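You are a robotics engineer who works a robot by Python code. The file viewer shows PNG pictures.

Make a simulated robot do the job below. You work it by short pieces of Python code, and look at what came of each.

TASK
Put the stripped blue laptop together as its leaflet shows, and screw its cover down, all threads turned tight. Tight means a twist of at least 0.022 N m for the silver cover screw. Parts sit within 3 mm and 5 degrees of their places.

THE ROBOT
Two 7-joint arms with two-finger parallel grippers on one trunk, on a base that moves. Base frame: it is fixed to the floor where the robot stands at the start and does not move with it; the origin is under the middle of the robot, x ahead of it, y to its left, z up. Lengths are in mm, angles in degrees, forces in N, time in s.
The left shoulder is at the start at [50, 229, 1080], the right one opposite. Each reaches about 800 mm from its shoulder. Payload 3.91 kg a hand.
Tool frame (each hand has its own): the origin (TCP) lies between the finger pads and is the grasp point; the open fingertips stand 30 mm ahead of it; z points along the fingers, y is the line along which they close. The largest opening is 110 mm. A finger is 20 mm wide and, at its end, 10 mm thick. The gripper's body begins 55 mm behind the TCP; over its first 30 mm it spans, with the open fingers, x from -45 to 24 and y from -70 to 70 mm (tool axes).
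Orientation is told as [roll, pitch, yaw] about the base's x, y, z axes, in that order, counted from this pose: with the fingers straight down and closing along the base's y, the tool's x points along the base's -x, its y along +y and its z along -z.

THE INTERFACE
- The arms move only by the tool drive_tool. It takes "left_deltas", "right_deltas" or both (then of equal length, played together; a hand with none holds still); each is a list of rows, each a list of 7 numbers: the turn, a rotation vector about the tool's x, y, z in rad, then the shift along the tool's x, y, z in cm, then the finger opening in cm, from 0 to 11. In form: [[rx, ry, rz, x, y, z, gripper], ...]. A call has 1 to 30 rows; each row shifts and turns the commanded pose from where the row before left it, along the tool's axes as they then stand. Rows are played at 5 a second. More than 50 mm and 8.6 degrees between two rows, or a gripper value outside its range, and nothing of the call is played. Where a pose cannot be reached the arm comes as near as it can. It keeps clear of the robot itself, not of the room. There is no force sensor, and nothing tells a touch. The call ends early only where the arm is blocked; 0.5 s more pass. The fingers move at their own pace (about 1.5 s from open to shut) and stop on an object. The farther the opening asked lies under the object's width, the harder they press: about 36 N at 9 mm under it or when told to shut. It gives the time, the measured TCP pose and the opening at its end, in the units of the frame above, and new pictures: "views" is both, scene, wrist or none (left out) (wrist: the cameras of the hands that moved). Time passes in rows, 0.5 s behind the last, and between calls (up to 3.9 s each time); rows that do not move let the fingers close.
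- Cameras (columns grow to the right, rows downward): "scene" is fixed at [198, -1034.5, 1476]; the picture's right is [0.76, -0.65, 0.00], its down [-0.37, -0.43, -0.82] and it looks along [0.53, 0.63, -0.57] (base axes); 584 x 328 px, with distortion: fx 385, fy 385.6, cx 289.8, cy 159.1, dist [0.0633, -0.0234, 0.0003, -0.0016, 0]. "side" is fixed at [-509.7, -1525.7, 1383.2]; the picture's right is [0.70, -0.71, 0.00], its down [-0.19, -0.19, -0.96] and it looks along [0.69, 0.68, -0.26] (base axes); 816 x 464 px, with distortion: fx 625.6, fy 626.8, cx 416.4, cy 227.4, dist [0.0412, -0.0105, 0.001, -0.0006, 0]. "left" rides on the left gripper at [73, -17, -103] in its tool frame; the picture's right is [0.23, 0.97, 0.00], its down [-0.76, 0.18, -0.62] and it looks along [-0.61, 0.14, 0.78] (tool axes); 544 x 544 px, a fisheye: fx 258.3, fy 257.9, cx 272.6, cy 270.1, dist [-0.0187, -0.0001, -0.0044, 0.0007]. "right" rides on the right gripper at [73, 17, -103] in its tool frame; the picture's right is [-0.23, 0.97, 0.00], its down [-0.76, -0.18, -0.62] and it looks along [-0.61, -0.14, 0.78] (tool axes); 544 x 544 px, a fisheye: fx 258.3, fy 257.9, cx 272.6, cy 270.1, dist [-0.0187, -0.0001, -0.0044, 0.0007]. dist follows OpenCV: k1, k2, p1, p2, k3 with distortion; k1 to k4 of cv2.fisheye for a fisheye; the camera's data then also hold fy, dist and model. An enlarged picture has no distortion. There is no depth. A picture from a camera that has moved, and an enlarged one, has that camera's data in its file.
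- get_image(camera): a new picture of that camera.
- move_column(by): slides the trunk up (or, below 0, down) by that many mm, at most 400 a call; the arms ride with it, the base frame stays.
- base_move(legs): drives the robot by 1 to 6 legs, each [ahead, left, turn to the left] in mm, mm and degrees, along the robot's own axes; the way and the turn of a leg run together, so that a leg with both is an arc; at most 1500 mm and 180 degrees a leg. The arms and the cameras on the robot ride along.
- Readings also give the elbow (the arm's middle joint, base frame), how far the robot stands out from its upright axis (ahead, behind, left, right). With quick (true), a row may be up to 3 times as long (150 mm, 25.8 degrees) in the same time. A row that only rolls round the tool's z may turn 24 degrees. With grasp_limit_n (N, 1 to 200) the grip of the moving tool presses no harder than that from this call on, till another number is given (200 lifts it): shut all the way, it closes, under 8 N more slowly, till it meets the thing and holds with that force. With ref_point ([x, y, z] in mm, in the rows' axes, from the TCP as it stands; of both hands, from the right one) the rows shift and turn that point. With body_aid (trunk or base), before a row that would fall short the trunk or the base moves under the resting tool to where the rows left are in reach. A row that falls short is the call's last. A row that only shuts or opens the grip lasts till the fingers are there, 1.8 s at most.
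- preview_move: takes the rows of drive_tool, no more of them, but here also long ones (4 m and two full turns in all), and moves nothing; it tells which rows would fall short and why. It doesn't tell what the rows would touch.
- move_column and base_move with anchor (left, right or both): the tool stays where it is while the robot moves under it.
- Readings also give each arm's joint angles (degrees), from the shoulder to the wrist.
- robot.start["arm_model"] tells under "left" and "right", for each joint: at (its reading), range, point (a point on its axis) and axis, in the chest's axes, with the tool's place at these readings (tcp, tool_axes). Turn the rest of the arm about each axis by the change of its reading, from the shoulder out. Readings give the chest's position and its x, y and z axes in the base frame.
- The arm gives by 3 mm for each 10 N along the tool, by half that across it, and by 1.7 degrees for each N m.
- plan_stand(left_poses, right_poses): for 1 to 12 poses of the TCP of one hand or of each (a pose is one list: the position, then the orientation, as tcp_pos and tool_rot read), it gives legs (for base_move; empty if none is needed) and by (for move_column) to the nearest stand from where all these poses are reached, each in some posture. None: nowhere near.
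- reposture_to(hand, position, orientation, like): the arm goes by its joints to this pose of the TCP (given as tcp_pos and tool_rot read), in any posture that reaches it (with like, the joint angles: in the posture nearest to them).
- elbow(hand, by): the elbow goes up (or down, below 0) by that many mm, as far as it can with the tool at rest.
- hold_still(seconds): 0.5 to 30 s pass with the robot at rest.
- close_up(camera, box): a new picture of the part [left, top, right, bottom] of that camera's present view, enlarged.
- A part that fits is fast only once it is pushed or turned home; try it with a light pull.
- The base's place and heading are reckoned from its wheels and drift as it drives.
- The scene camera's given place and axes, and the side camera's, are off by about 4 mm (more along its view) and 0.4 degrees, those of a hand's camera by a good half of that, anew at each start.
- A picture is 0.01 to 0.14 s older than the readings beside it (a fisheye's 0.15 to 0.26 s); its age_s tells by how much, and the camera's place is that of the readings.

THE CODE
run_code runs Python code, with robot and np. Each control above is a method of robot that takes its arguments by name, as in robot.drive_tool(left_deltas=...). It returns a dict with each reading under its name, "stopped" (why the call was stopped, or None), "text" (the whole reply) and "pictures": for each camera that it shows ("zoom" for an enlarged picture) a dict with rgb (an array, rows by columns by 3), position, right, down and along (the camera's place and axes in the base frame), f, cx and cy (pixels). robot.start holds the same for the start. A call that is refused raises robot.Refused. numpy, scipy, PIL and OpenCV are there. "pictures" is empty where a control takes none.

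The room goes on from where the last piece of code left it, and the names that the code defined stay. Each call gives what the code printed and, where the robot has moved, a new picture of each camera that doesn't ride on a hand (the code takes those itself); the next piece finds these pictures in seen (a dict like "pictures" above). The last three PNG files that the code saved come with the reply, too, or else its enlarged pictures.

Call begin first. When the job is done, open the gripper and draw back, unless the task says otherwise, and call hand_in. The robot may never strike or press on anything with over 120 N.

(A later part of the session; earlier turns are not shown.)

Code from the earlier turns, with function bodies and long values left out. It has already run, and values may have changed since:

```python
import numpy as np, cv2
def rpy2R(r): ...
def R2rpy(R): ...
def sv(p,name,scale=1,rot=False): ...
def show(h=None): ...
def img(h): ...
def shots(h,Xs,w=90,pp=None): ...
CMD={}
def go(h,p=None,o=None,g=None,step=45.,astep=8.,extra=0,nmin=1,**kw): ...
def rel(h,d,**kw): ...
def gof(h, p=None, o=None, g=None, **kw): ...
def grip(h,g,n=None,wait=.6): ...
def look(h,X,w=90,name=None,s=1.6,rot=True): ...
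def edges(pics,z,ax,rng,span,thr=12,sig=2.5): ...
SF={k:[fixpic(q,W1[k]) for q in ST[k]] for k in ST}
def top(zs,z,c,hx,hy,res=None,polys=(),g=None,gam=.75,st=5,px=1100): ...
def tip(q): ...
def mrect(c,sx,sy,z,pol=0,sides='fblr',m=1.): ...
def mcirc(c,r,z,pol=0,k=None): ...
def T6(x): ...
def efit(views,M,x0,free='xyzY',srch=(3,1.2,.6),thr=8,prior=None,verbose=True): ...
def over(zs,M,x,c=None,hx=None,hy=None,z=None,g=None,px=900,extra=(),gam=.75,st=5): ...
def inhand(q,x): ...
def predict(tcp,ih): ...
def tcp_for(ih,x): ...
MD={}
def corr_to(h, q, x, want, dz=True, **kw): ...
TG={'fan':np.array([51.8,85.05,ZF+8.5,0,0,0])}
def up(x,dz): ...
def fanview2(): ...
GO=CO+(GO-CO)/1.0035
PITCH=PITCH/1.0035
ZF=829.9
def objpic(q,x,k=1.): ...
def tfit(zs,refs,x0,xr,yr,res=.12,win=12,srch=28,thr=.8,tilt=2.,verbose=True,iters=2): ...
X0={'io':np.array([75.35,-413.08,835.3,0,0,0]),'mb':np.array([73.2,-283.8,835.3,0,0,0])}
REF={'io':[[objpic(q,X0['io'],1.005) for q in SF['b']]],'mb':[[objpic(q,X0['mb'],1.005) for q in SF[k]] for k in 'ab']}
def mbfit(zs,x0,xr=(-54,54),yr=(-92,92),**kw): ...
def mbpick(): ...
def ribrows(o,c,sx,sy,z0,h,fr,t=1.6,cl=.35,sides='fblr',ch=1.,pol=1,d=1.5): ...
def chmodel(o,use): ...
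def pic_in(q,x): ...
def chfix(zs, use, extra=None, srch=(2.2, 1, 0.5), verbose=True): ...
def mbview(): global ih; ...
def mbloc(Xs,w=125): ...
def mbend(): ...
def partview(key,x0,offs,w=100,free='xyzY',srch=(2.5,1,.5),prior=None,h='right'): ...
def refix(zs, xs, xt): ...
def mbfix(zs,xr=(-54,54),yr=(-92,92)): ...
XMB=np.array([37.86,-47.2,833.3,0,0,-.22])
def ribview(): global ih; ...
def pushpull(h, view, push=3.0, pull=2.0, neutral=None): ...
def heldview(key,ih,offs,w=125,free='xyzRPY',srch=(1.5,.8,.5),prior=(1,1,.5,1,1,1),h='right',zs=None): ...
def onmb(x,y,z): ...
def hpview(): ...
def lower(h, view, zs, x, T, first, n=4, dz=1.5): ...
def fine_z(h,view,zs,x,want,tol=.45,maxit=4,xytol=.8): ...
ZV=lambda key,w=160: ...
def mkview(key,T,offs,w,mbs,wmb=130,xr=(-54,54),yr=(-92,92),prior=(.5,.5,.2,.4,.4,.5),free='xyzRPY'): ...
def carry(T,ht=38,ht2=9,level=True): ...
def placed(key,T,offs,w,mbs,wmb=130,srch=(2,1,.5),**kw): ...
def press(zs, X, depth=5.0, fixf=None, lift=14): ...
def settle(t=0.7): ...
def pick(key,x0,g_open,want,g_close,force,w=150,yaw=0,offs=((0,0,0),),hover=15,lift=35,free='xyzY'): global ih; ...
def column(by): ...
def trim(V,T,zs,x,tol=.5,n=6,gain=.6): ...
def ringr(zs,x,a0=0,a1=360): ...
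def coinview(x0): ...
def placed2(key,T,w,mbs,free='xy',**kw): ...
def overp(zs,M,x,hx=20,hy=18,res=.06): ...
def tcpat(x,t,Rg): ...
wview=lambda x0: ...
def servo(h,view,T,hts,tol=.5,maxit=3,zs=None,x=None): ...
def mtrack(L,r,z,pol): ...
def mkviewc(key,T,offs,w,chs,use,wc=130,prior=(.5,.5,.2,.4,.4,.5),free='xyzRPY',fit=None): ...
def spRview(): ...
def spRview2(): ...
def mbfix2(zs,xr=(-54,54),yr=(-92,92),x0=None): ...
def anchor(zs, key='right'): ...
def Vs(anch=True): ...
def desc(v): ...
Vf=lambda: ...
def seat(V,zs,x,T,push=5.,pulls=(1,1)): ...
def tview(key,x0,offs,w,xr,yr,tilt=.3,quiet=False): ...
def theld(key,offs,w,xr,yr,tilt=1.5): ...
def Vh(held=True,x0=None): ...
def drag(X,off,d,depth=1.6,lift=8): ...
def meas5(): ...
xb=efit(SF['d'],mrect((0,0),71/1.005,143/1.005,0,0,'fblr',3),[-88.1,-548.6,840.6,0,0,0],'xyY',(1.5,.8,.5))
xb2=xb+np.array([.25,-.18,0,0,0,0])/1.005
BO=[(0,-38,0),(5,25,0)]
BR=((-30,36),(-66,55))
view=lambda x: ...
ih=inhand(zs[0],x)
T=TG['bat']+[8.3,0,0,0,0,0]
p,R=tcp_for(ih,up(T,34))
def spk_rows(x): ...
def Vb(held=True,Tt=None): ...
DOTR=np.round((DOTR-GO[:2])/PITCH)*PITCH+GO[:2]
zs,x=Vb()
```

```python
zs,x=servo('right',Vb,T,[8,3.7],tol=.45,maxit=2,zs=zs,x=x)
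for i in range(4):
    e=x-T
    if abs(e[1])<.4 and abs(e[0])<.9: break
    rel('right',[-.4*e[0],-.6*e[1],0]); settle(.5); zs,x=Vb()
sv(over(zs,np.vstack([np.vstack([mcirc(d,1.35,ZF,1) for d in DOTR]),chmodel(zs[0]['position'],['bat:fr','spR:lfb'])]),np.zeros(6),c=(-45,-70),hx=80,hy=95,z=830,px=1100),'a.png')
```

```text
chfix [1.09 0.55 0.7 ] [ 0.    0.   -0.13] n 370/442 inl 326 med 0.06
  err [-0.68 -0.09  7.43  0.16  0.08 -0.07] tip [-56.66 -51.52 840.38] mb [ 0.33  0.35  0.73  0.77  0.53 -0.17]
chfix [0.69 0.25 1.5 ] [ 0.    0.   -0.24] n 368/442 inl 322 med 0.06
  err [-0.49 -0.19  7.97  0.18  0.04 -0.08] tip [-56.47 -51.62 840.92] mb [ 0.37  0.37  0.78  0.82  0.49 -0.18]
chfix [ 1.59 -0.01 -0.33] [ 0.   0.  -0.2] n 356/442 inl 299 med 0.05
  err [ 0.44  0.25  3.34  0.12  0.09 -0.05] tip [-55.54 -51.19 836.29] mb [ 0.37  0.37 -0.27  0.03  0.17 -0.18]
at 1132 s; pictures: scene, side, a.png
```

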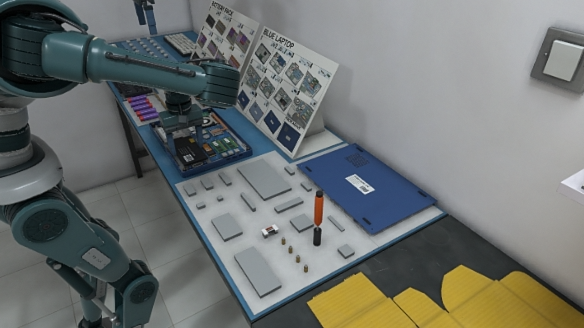

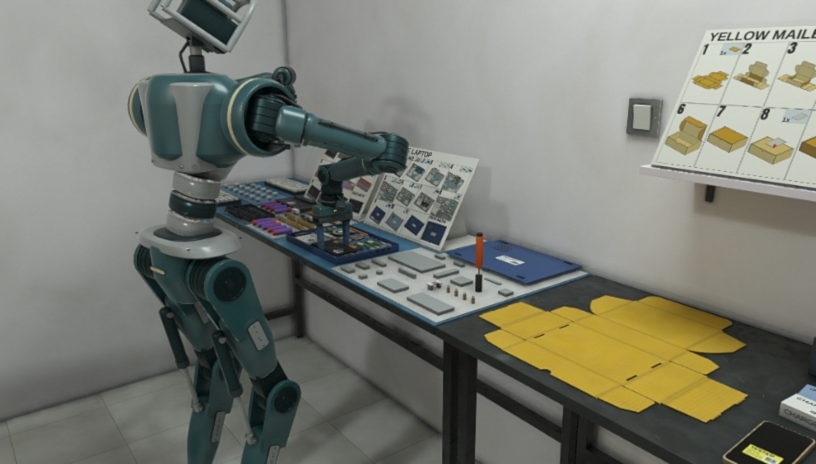

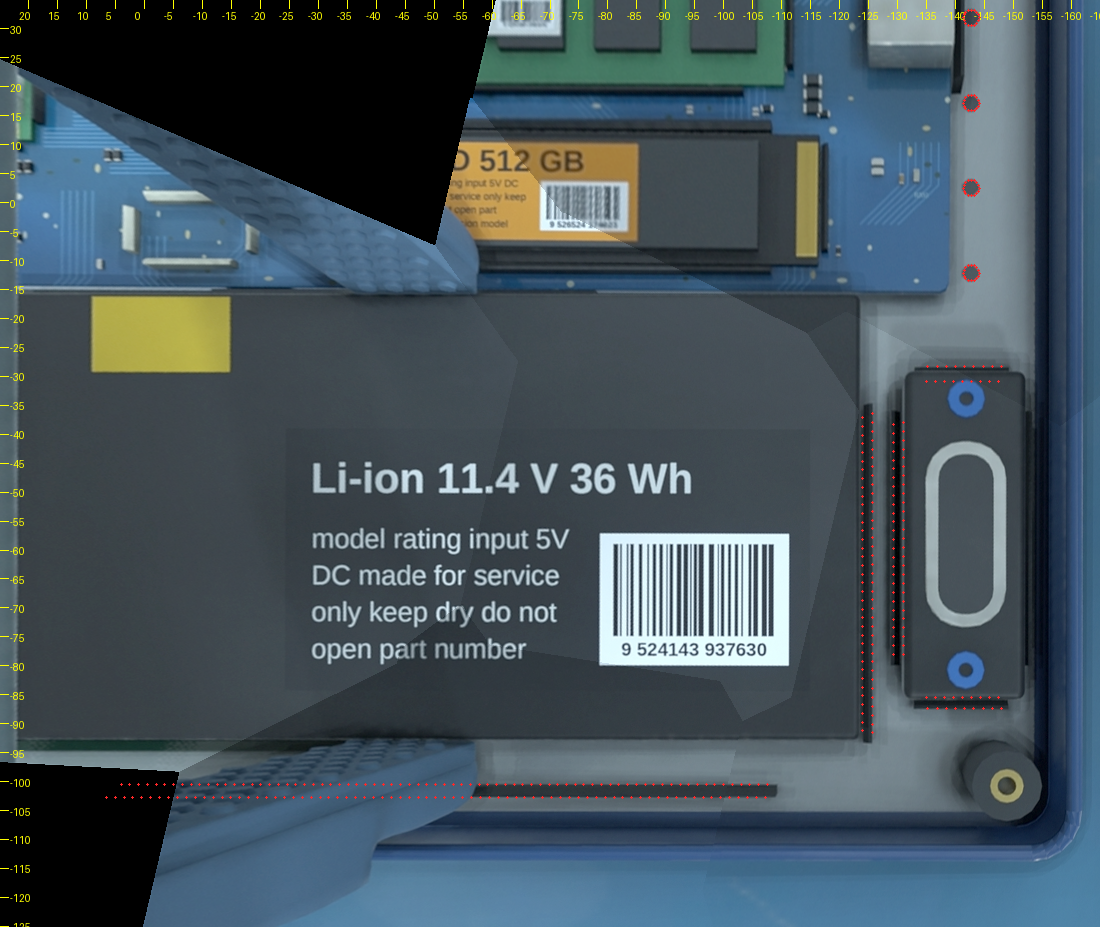

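```python
grip('right',75,wait=.8); rel('right',[0,0,10],step=3); settle(.6)
Tt=T+[0,0,1.5,0,-2.4,0]
zs,x=Vb(False,Tt); print(np.round(x-TG['bat'],2))
sv(top(zs,838,(-45,-70),80,95),'a.png')
```

```text
chfix [ 0.81  0.38 -0.1 ] [ 0.    0.01 -0.13] n 379/442 inl 327 med 0.06
  err [ 0.28  0.23  0.22  0.19 -0.19 -0.04] tip [-54.93 -51.96 846.52] mb [ 0.34  0.37 -0.22  0.02  0.08 -0.18]
[ 8.58  0.23  1.72  0.19 -2.59 -0.04]
at 1135 s; pictures: scene, side, a.png
```

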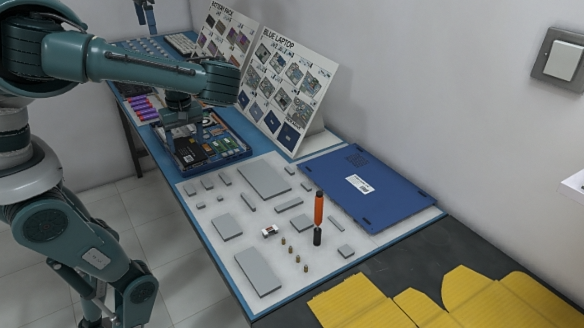

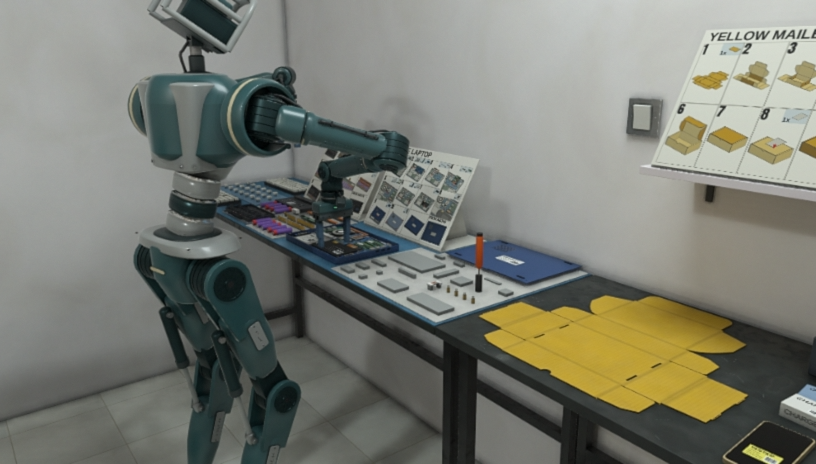

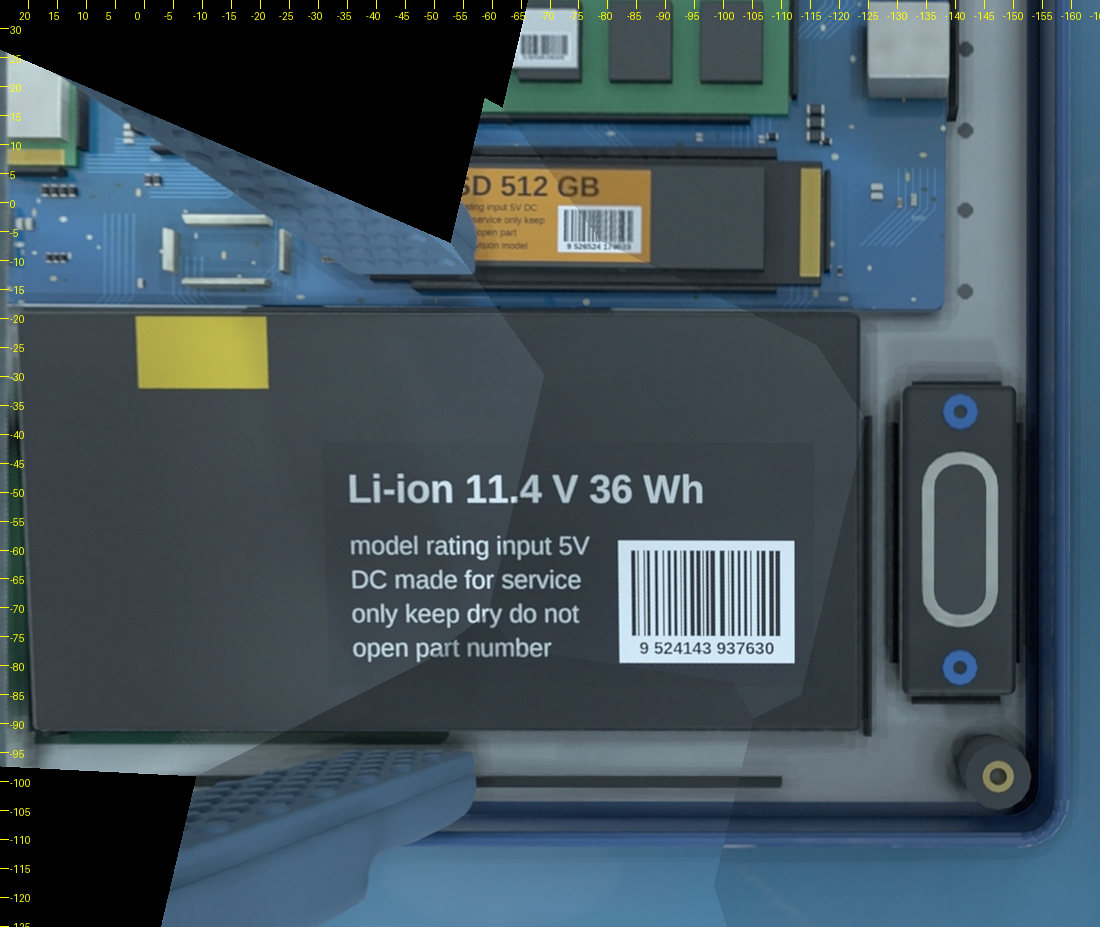

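```python
off=zs[0]['tcp'][0]-CMD['right'][0]; print(off)
pv=CMD['right'][0].copy()
grip('right',0,10,wait=.3)
go('right',np.array([-6,-51.6,876])-off,step=15); go('right',np.array([-6,-51.6,867.1])-off,step=2); settle(.5)
go('right',np.array([-17.5,-51.6,867.1])-off,step=1); settle(.6)
zs,x=Vb(False,TG['bat']+[1,0,1.2,0,-2,0]); print(np.round(x-TG['bat'],2))
sv(top(zs,838,(-45,-70),80,95),'a.png')
```

```text
[ 0.654 -1.017 -0.37 ]
chfix [-0.69  0.62 -0.22] [ 0.01  0.   -0.11] n 336/442 inl 326 med 0.05
  err [-1.13  0.08 -1.19  0.11  2.02 -0.08] tip [-17.76 -51.42 837.63] mb [ 0.34  0.36 -0.22  0.    0.05 -0.19]
[-0.13  0.08  0.01  0.11  0.02 -0.08]
at 1147 s; pictures: scene, side, a.png
```

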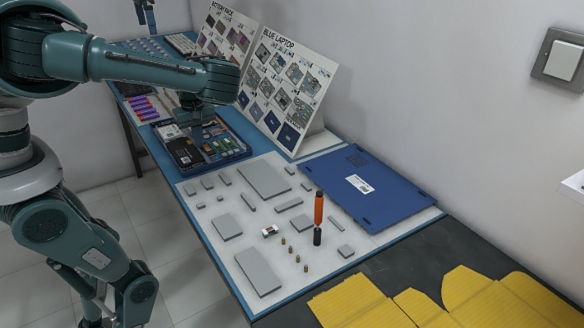

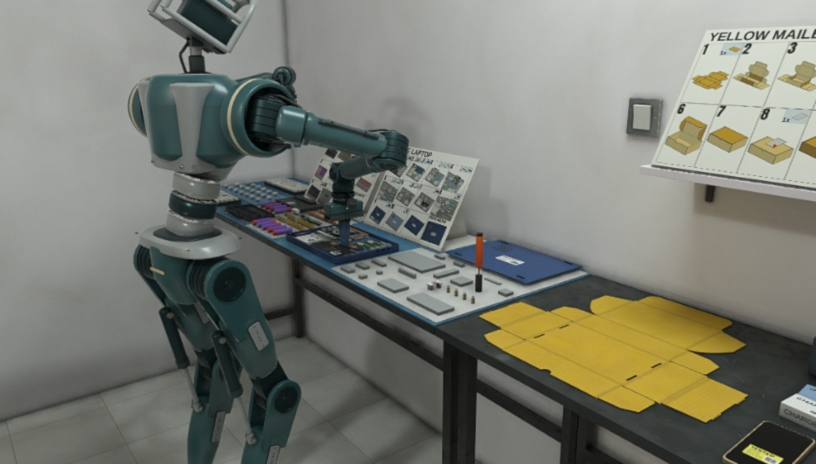

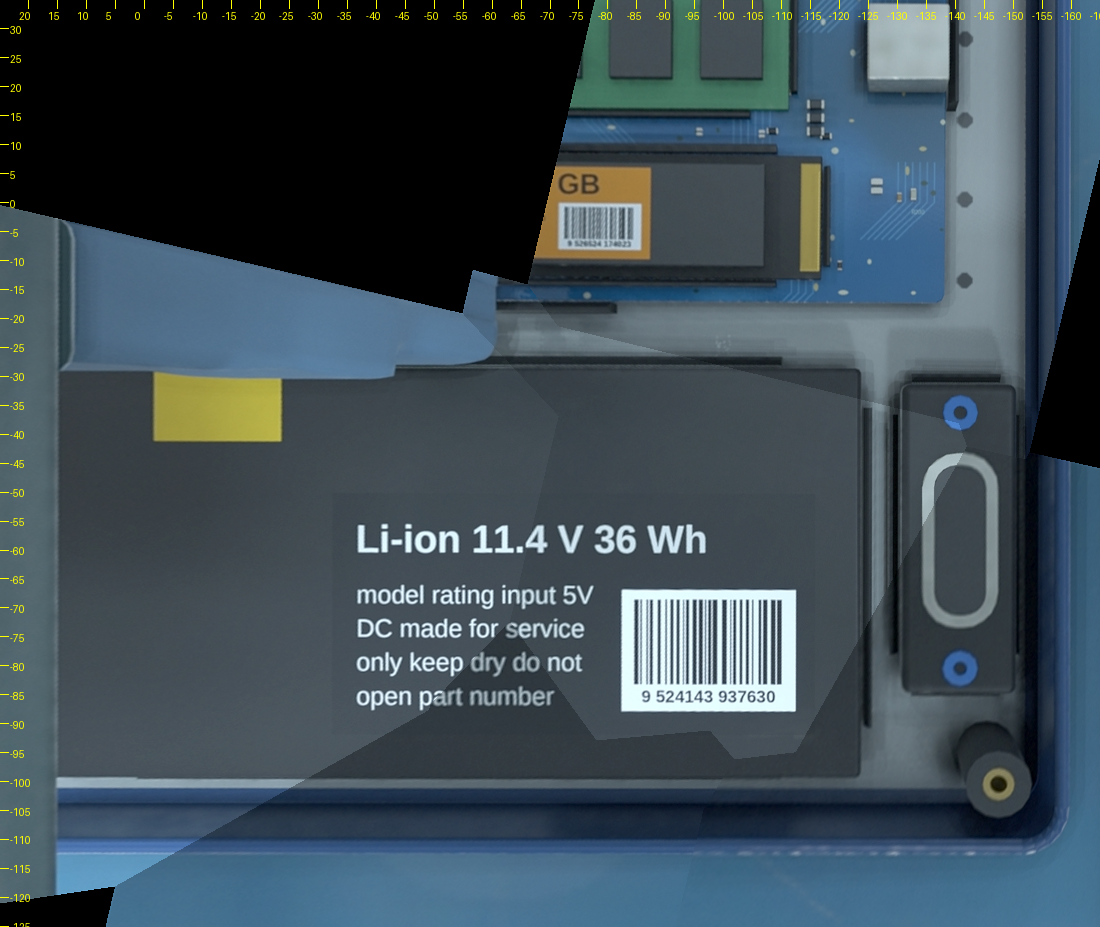

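```python
T=TG['bat']
off=zs[0]['tcp'][0]-CMD['right'][0]
rel('right',[0,0,8],step=3); zs_=[dict(zs[0])]; zs_[0]['tcp']=(zs[0]['tcp'][0]+[0,0,8],zs[0]['tcp'][1])
press(zs_,T[:3],depth=6.5,lift=8)
for d in ((1.8,1.8),(-1.8,-1.8)):
    drag(T[:3]-[d[0]/2,d[1]/2,0],off,d,depth=2.2,lift=8)
    go('right',np.array([-35,-51.6,876])-off,step=15); settle(.6)
    zs,x=Vb(False,T)
sv(top(zs,838,(-45,-70),80,95),'a.png')
```

```text
chfix [ 0.84 -0.35 -0.48] [ 0.01  0.   -0.26] n 343/442 inl 312 med 0.05
  err [ 0.13  0.09  0.28  0.21  0.14 -0.07] tip [-35.2  -50.63 845.98] mb [ 0.42  0.37 -0.36  0.01  0.07 -0.17]
chfix [ 0.25  1.48 -0.27] [ 0.02  0.   -0.15] n 343/442 inl 310 med 0.05
  err [ 0.1   0.07  0.17  0.05  0.04 -0.09] tip [-35.24 -51.51 846.18] mb [ 0.37  0.41 -0.35  0.01  0.09 -0.15]
at 1171 s; pictures: scene, side, a.png
```

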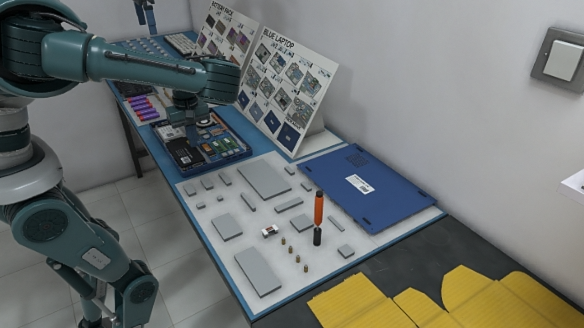

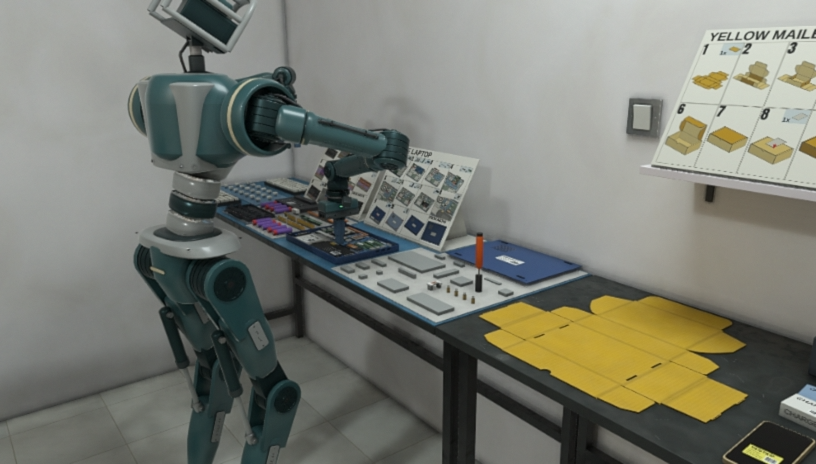

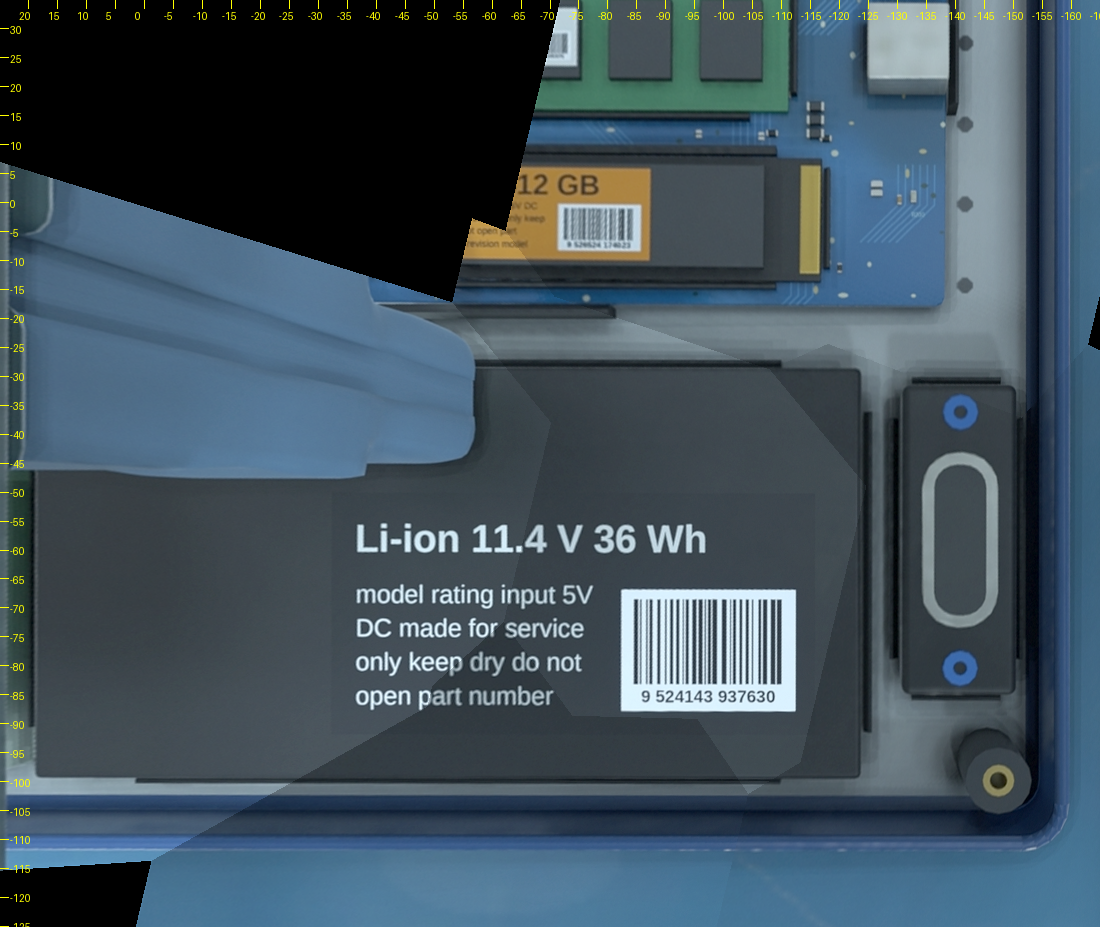

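```python
rel('right',[0,0,35],step=15); go('right',[-30,-400,910],g=60,step=35); gof('right',[-15,-450,885],step=25); show('right')
CB=np.array([-15,-472,839.5])
c1=look('right',CB,90,'a',1.6)
go('right',[-15,-460,895],[0,0,45]); gof('right',[-15,-472,885],[0,0,0])
c2=look('right',CB,90,'b',1.6)
sv(np.hstack([top([c1],839.5,CB,25,18,px=800),top([c2],839.5,CB,25,18,px=800)]),'c.png')
```

```text
right [ -13.9 -449.5  885.2] [-0.2  0.1 90. ] open 59.5 J [  69   93 -102  102   83  -57  -65] elb z 1239 t 1177.6
at 1183 s; pictures: scene, side, a.png, b.png, c.png
```

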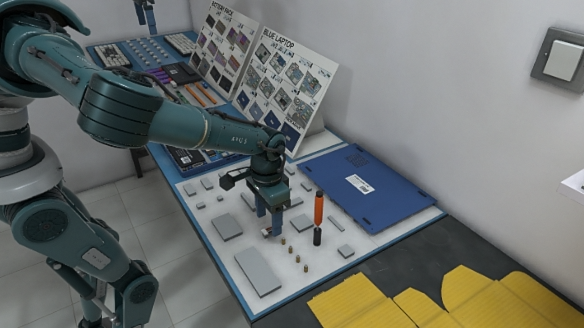

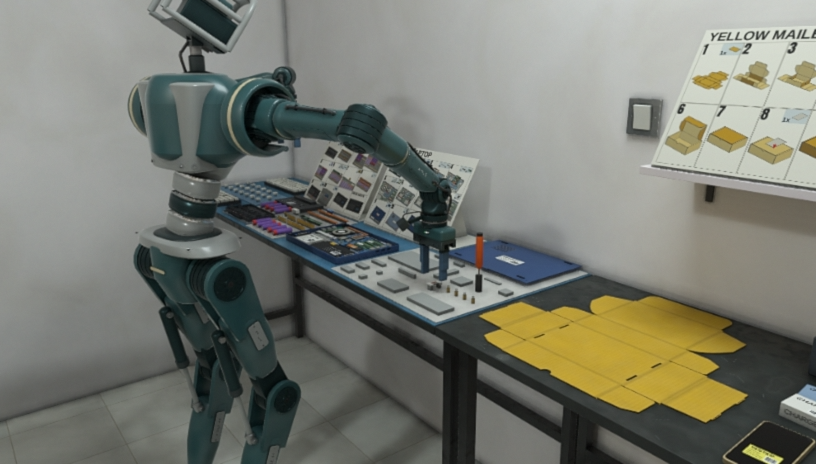

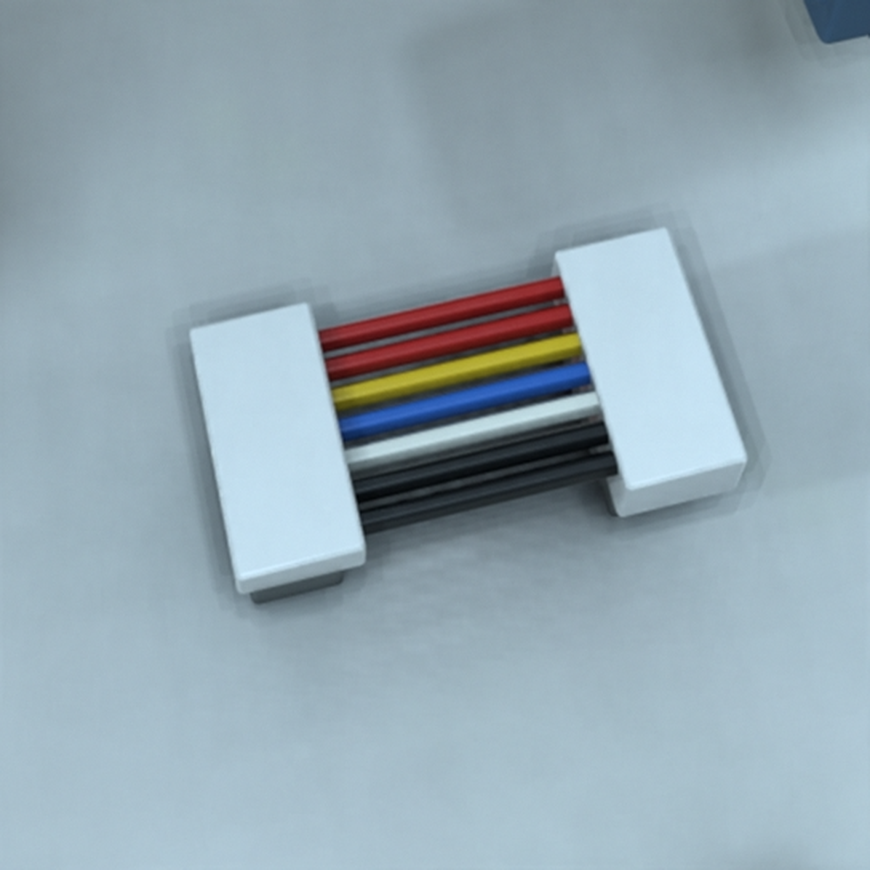

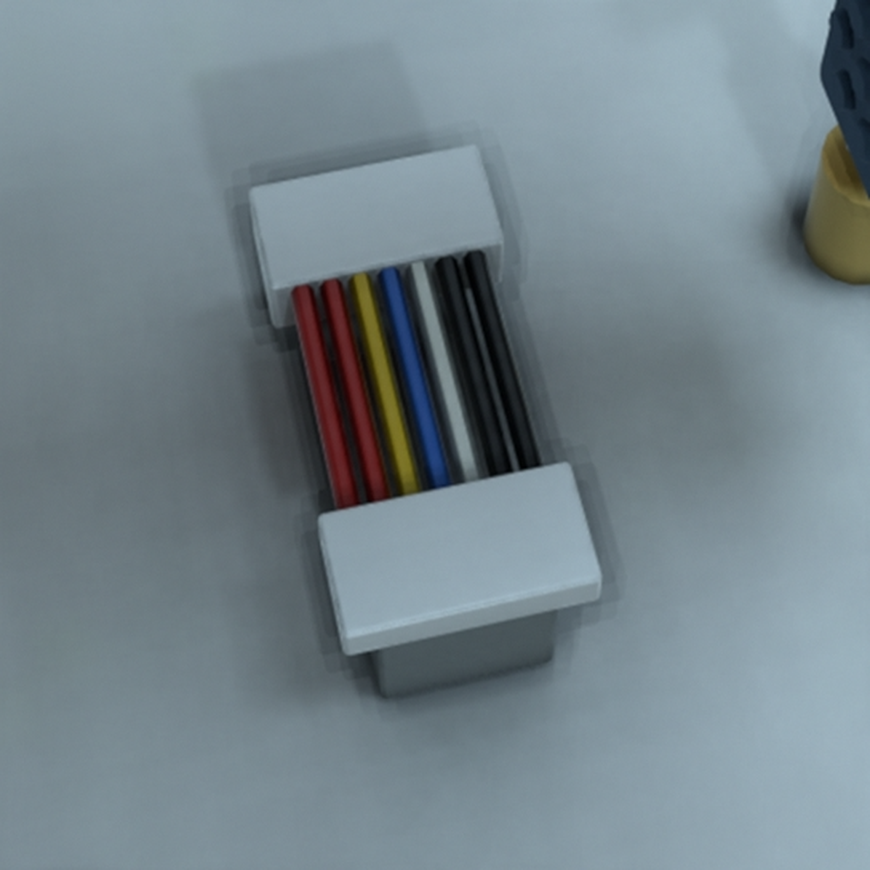

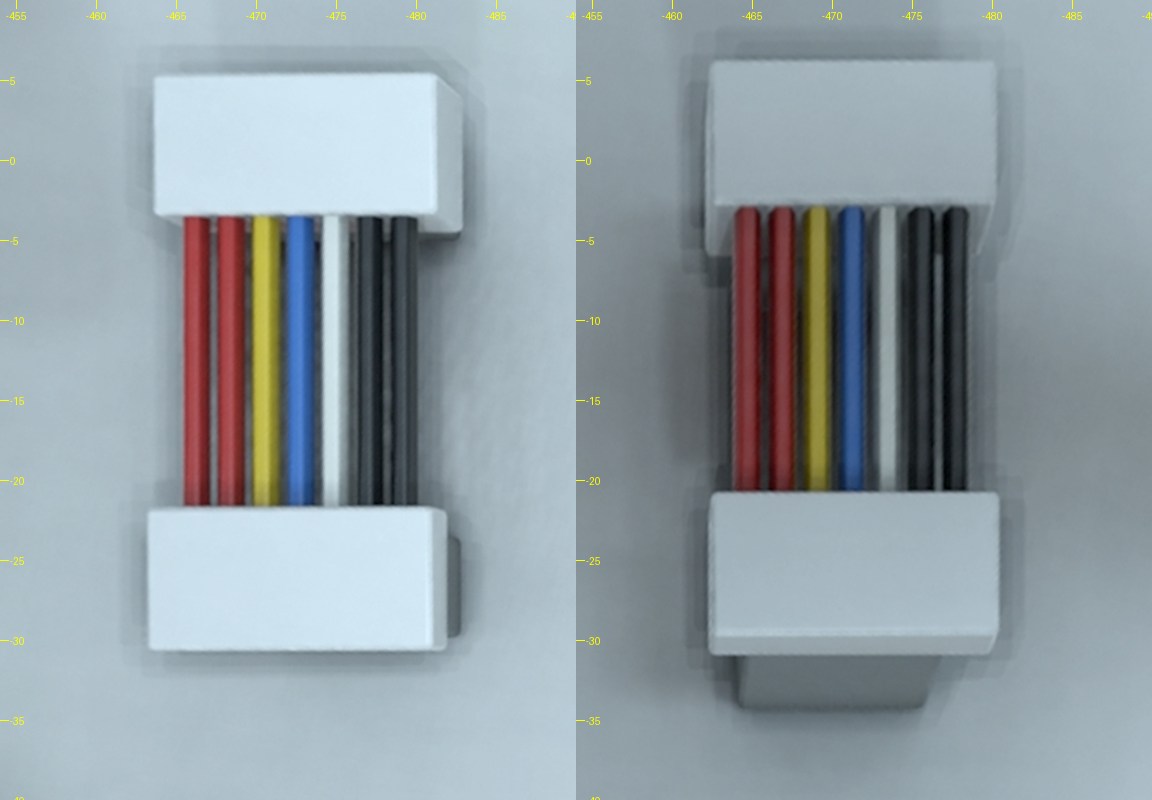

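```python
Mp=mrect((0,0),8.8,17.8,0,-1,'fblr',.8)
for q,sd in((c1,'bl'),(c2,'br')):
    for nm,cx in(('back',1.2),('front',-25.6)):
        print(nm,'x',[e for e in edges([q],839.5,0,(cx-7,cx+7),(-476,-466),10)],'\n   y',[e for e in edges([q],839.5,1,(-486,-459),(cx-2,cx+2),8)])
print(c1['position'],c2['position'])
sv(np.hstack([top(SF['e'],841,CB,25,18,px=700),top(SF['d'],841,CB,25,18,px=700)]),'c.png'); print(SF['e'][0]['position'],SF['d'][0]['position'])
```

```text
back x [(-4.5, 22), (-3.4, 314), (5.4, -187), (6.2, 38), (7.15, 40)] 
   y [(-484.35, -43), (-483.75, -50), (-483.25, -28), (-482.85, 105), (-481.25, 143), (-463.6, -183), (-463.1, 26), (-462.5, 22), (-461.8, 19)]
front x [(-32.15, -36), (-31.6, -33), (-31.0, -29), (-30.6, 244), (-21.7, -339), (-19.95, 15)] 
   y [(-484.1, -41), (-482.85, -104), (-482.45, 23), (-481.9, 210), (-480.95, 141), (-480.45, -12), (-463.25, -197), (-462.75, 31), (-462.15, 27), (-461.45, 23)]
back x [(-2.75, 156), (6.25, -145), (6.7, 21), (7.5, 17)] 
   y [(-482.0, -26), (-481.15, -22), (-480.75, -22), (-480.25, 91), (-462.65, -62), (-462.05, -141), (-461.7, 31), (-461.05, 32), (-460.45, 36)]
front x [(-30.9, 150), (-29.7, 86), (-29.1, -24), (-20.75, -310)] 
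   y [(-482.0, -33), (-481.25, -24), (-480.4, 182), (-462.7, -84), (-462.25, -190), (-461.85, 26), (-461.35, 27), (-460.75, 34)]
[ -32.013 -523.105  989.356] [ -87.482 -455.438  990.355]
[ -62.584 -372.849 1109.046] [ -64.289 -523.496 1109.759]
at 1183 s; pictures: c.png
```

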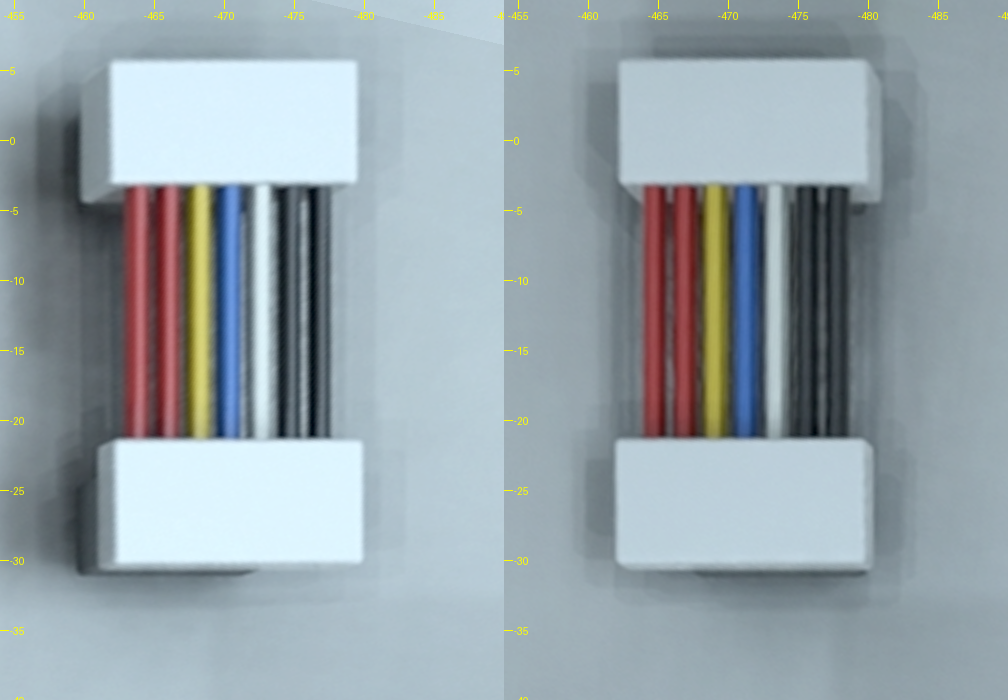

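```python
MD['cab']=np.vstack([mrect((13.5,0),8.85,17.7,0,-1,'fblr',.8),mrect((-13.5,0),8.85,17.7,1,-1,'fblr',.8)])
pp=None
# socket from the reference pictures of the mainboard
R0=REF['mb'] if isinstance(REF['mb'][0],dict) else REF['mb'][0]
for rr in ([REF['mb']] if isinstance(REF['mb'][0],dict) else REF['mb']):
    o=rr[0]['position']; M=ribrows(o,(-45.2,35.0),9,18,0,2.,.8,t=1.2,ch=.6,pol=-1,d=.7)
    print(o); efit(rr,M,np.zeros(6),'xy',(1.2,.6))
sv(over(rr,M,np.zeros(6),hx=12,hy=16,z=1),'b.png')
go('right',[-15,-460,895],[0,0,45]); gof('right',[-12,-472,882],[0,0,90],g=48); show('right')
view=lambda x:partview('cab',x,[(0,0,0)],90)
zs,x=view(np.array([-12.3,-472,839,0,0,0]))
sv(over(zs,MD['cab'],x,g=48,hx=38,hy=25),'a.png')
```

```text
[-26.884  68.209 220.953]
fit [ 0.2  -0.04  0.    0.    0.    0.  ] n 96/96 inl 96 med 0.09
[-17.375 -87.763 221.235]
fit [ 0.11 -0.11  0.    0.    0.    0.  ] n 25/96 inl 18 med 0.10
Traceback (most recent call last):
  File "code154", line 9, in <module>
    go('right',[-15,-460,895],[0,0,45]); gof('right',[-12,-472,882],[0,0,90],g=48); show('right')
    ~~^^^^^^^^^^^^^^^^^^^^^^^^^^^^^^^^^
ValueError: matmul: Input operand 1 has a mismatch in its core dimension 0, with gufunc signature (n?,k),(k,m?)->(n?,m?) (size 7 is different from 3)
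at 1183 s; pictures: b.png
```

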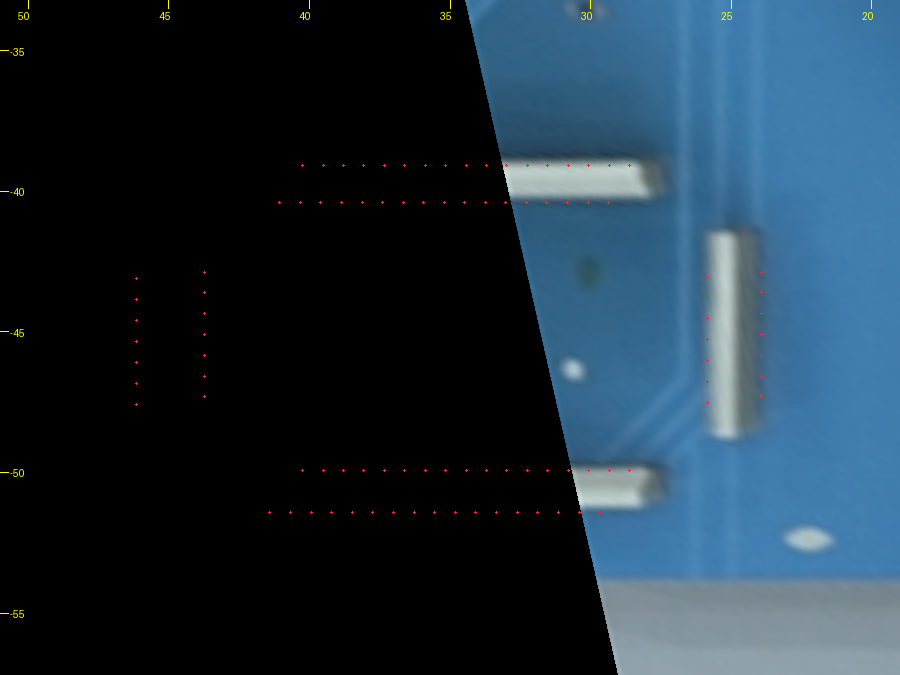

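```python
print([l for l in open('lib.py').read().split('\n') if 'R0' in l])
R0=np.diag([-1.,1,-1])
print(np.round(R2rpy(CMD['right'][1]),2))
go('right',[-15,-460,895],[0,0,45]); gof('right',[-12,-472,882],[0,0,90],g=48); show('right')
view=lambda x:partview('cab',x,[(0,0,0)],90)
zs,x=view(np.array([-12.3,-472,839,0,0,0]))
sv(over(zs,MD['cab'],x,g=48,hx=38,hy=25),'a.png')
```

```text
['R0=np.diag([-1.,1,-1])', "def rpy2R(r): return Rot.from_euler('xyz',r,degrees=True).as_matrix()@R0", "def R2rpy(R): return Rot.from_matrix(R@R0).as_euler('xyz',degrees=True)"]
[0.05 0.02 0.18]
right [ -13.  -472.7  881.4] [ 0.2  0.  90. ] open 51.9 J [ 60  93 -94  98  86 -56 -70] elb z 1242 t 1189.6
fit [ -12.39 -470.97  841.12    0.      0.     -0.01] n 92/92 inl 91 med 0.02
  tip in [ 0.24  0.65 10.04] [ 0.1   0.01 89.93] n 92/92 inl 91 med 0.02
at 1190 s; pictures: scene, side, a.png
```

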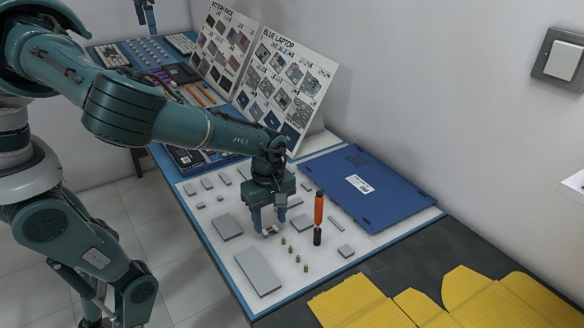

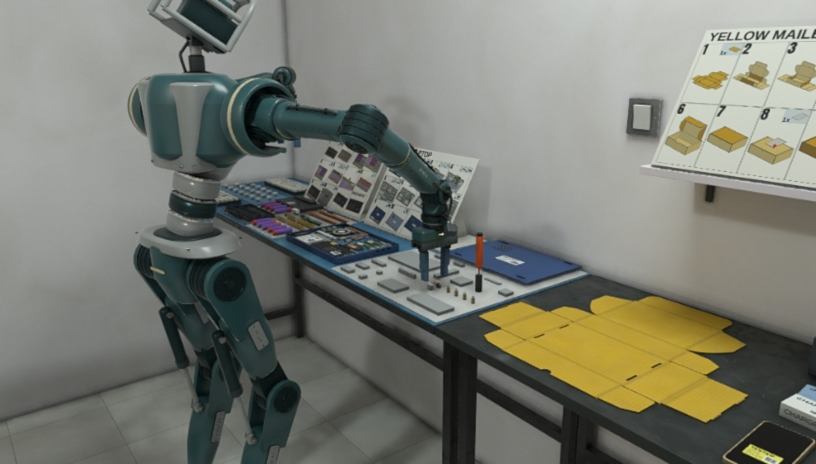

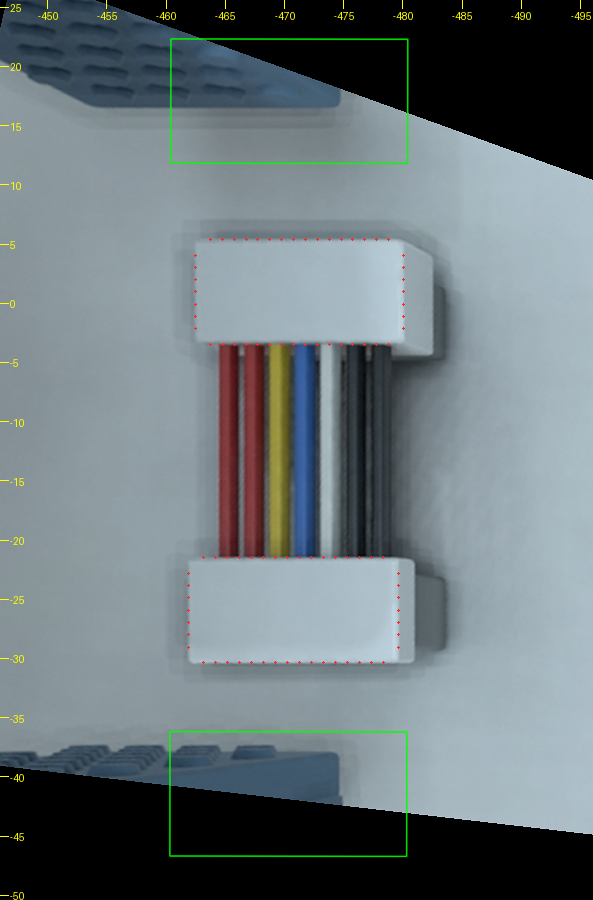

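```python
MD['cab']=np.vstack([mrect((13.62,0),8.95,17.85,0,-1,'fblr',.8),mrect((-13.62,0),8.95,17.85,1,-1,'fblr',.8)])
go('right',[-12,-465,890],[0,0,45],g=30); gof('right',[-12,-472,882],[0,0,0]); show('right')
zs,x=view(np.array([-12.3,-471.7,839.5,0,0,0]))
corr_to('right',zs[0],x,[9,0,4],step=4); zs,x=view(x)
sv(over(zs,MD['cab'],x,g=30,hx=28,hy=32),'a.png'); sv(img('right'),'b.png',1.4,True)
```

```text
right [ -12.9 -471.7  881.4] [-0.1  0.  -0.2] open 30.7 J [ 56  93 -90  98  86 -56  20] elb z 1242 t 1194.9
fit [ -13.63 -472.3   840.3     0.      0.     -0.02] n 92/92 inl 90 med 0.05
  tip in [ 0.7   0.46 11.29] [-0.08  0.03 -0.19] n 92/92 inl 90 med 0.05
shift [ 8.3  -0.46 -7.29]
fit [ -13.54 -470.01  839.19    0.      0.     -0.05] n 92/92 inl 88 med 0.05
  tip in [ 8.47 -0.05  4.06] [ 0.02  0.03 -0.13] n 92/92 inl 88 med 0.05
at 1197 s; pictures: scene, side, a.png, b.png
```

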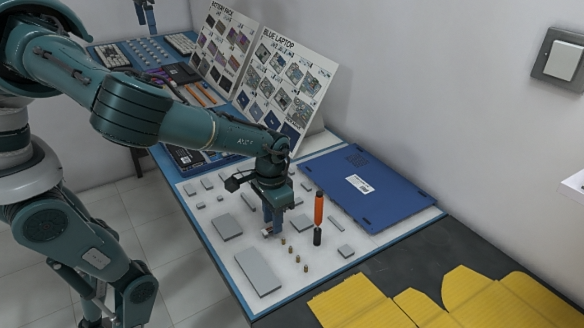

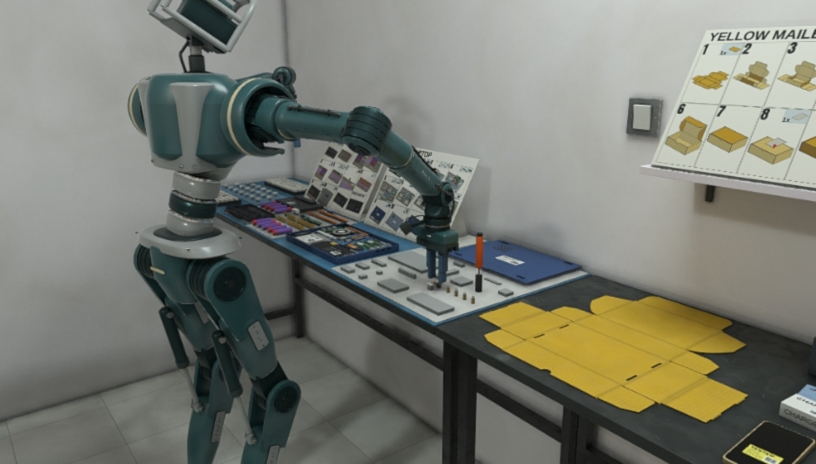

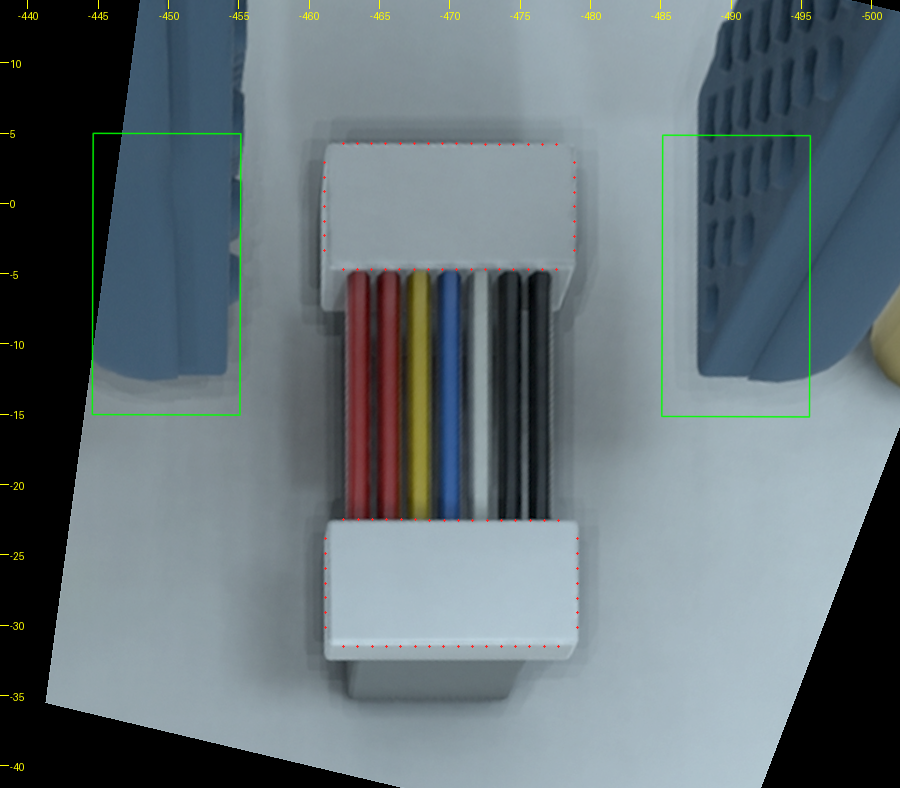

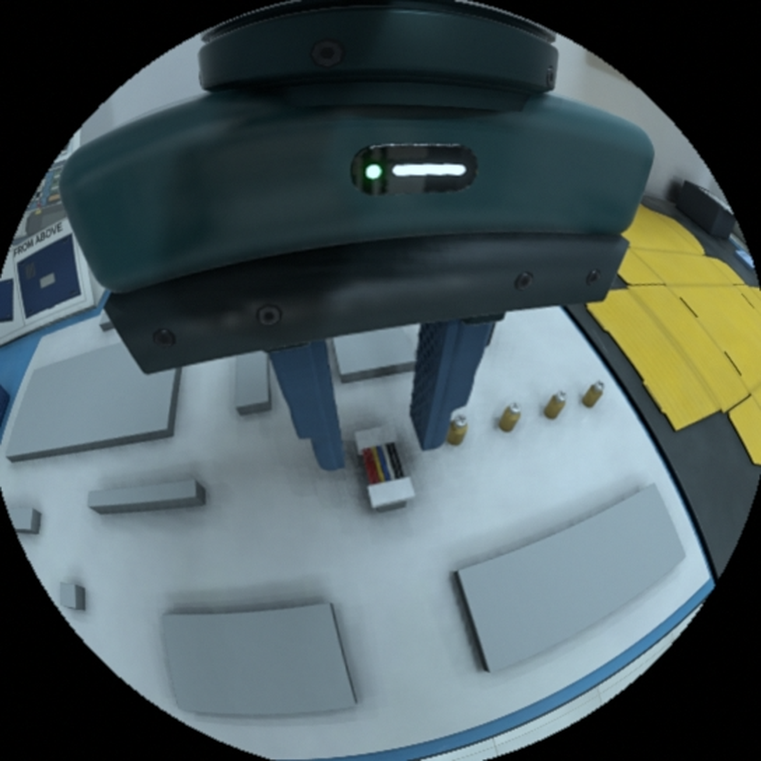

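```python
zs,x=fine_z('right',view,zs,x,np.array([9,0,-3.3]),xytol=1.)
print('grip',grip('right',8,15,wait=1.2)); zs,x=view(x); ih=inhand(zs[0],x)
rel('right',[0,0,8],step=2); rel('right',[0,0,22],step=10); settle(.6)
zs,x=heldview('cab',ih,[(0,0,0)],90,prior=(1,1,.3,1,1,1)); ih=inhand(zs[0],x)
sv(over(zs,MD['cab'],x,g=18,hx=28,hy=32),'a.png')
```

```text
shift [ 0.53  0.05 -7.36]
fit [ -12.86 -471.32  841.12    0.      0.      0.04] n 92/92 inl 92 med 0.05
  tip in [ 9.83  0.27 -3.33] [-0.11  0.03 -0.19] n 92/92 inl 92 med 0.05
grip 17.4
fit [ -13.03 -471.14  841.15    0.      0.     -0.34] n 84/92 inl 84 med 0.04
  tip in [10.01  0.03 -3.35] [-0.12  0.03  0.18] n 84/92 inl 84 med 0.04
held [ -14.39 -470.07  870.86   -0.51    0.24   -0.6 ] tip in [10.06  0.1  -3.31] [ 0.44 -0.24  0.39] n 68/92 inl 67 med 0.05
at 1204 s; pictures: scene, side, a.png
```

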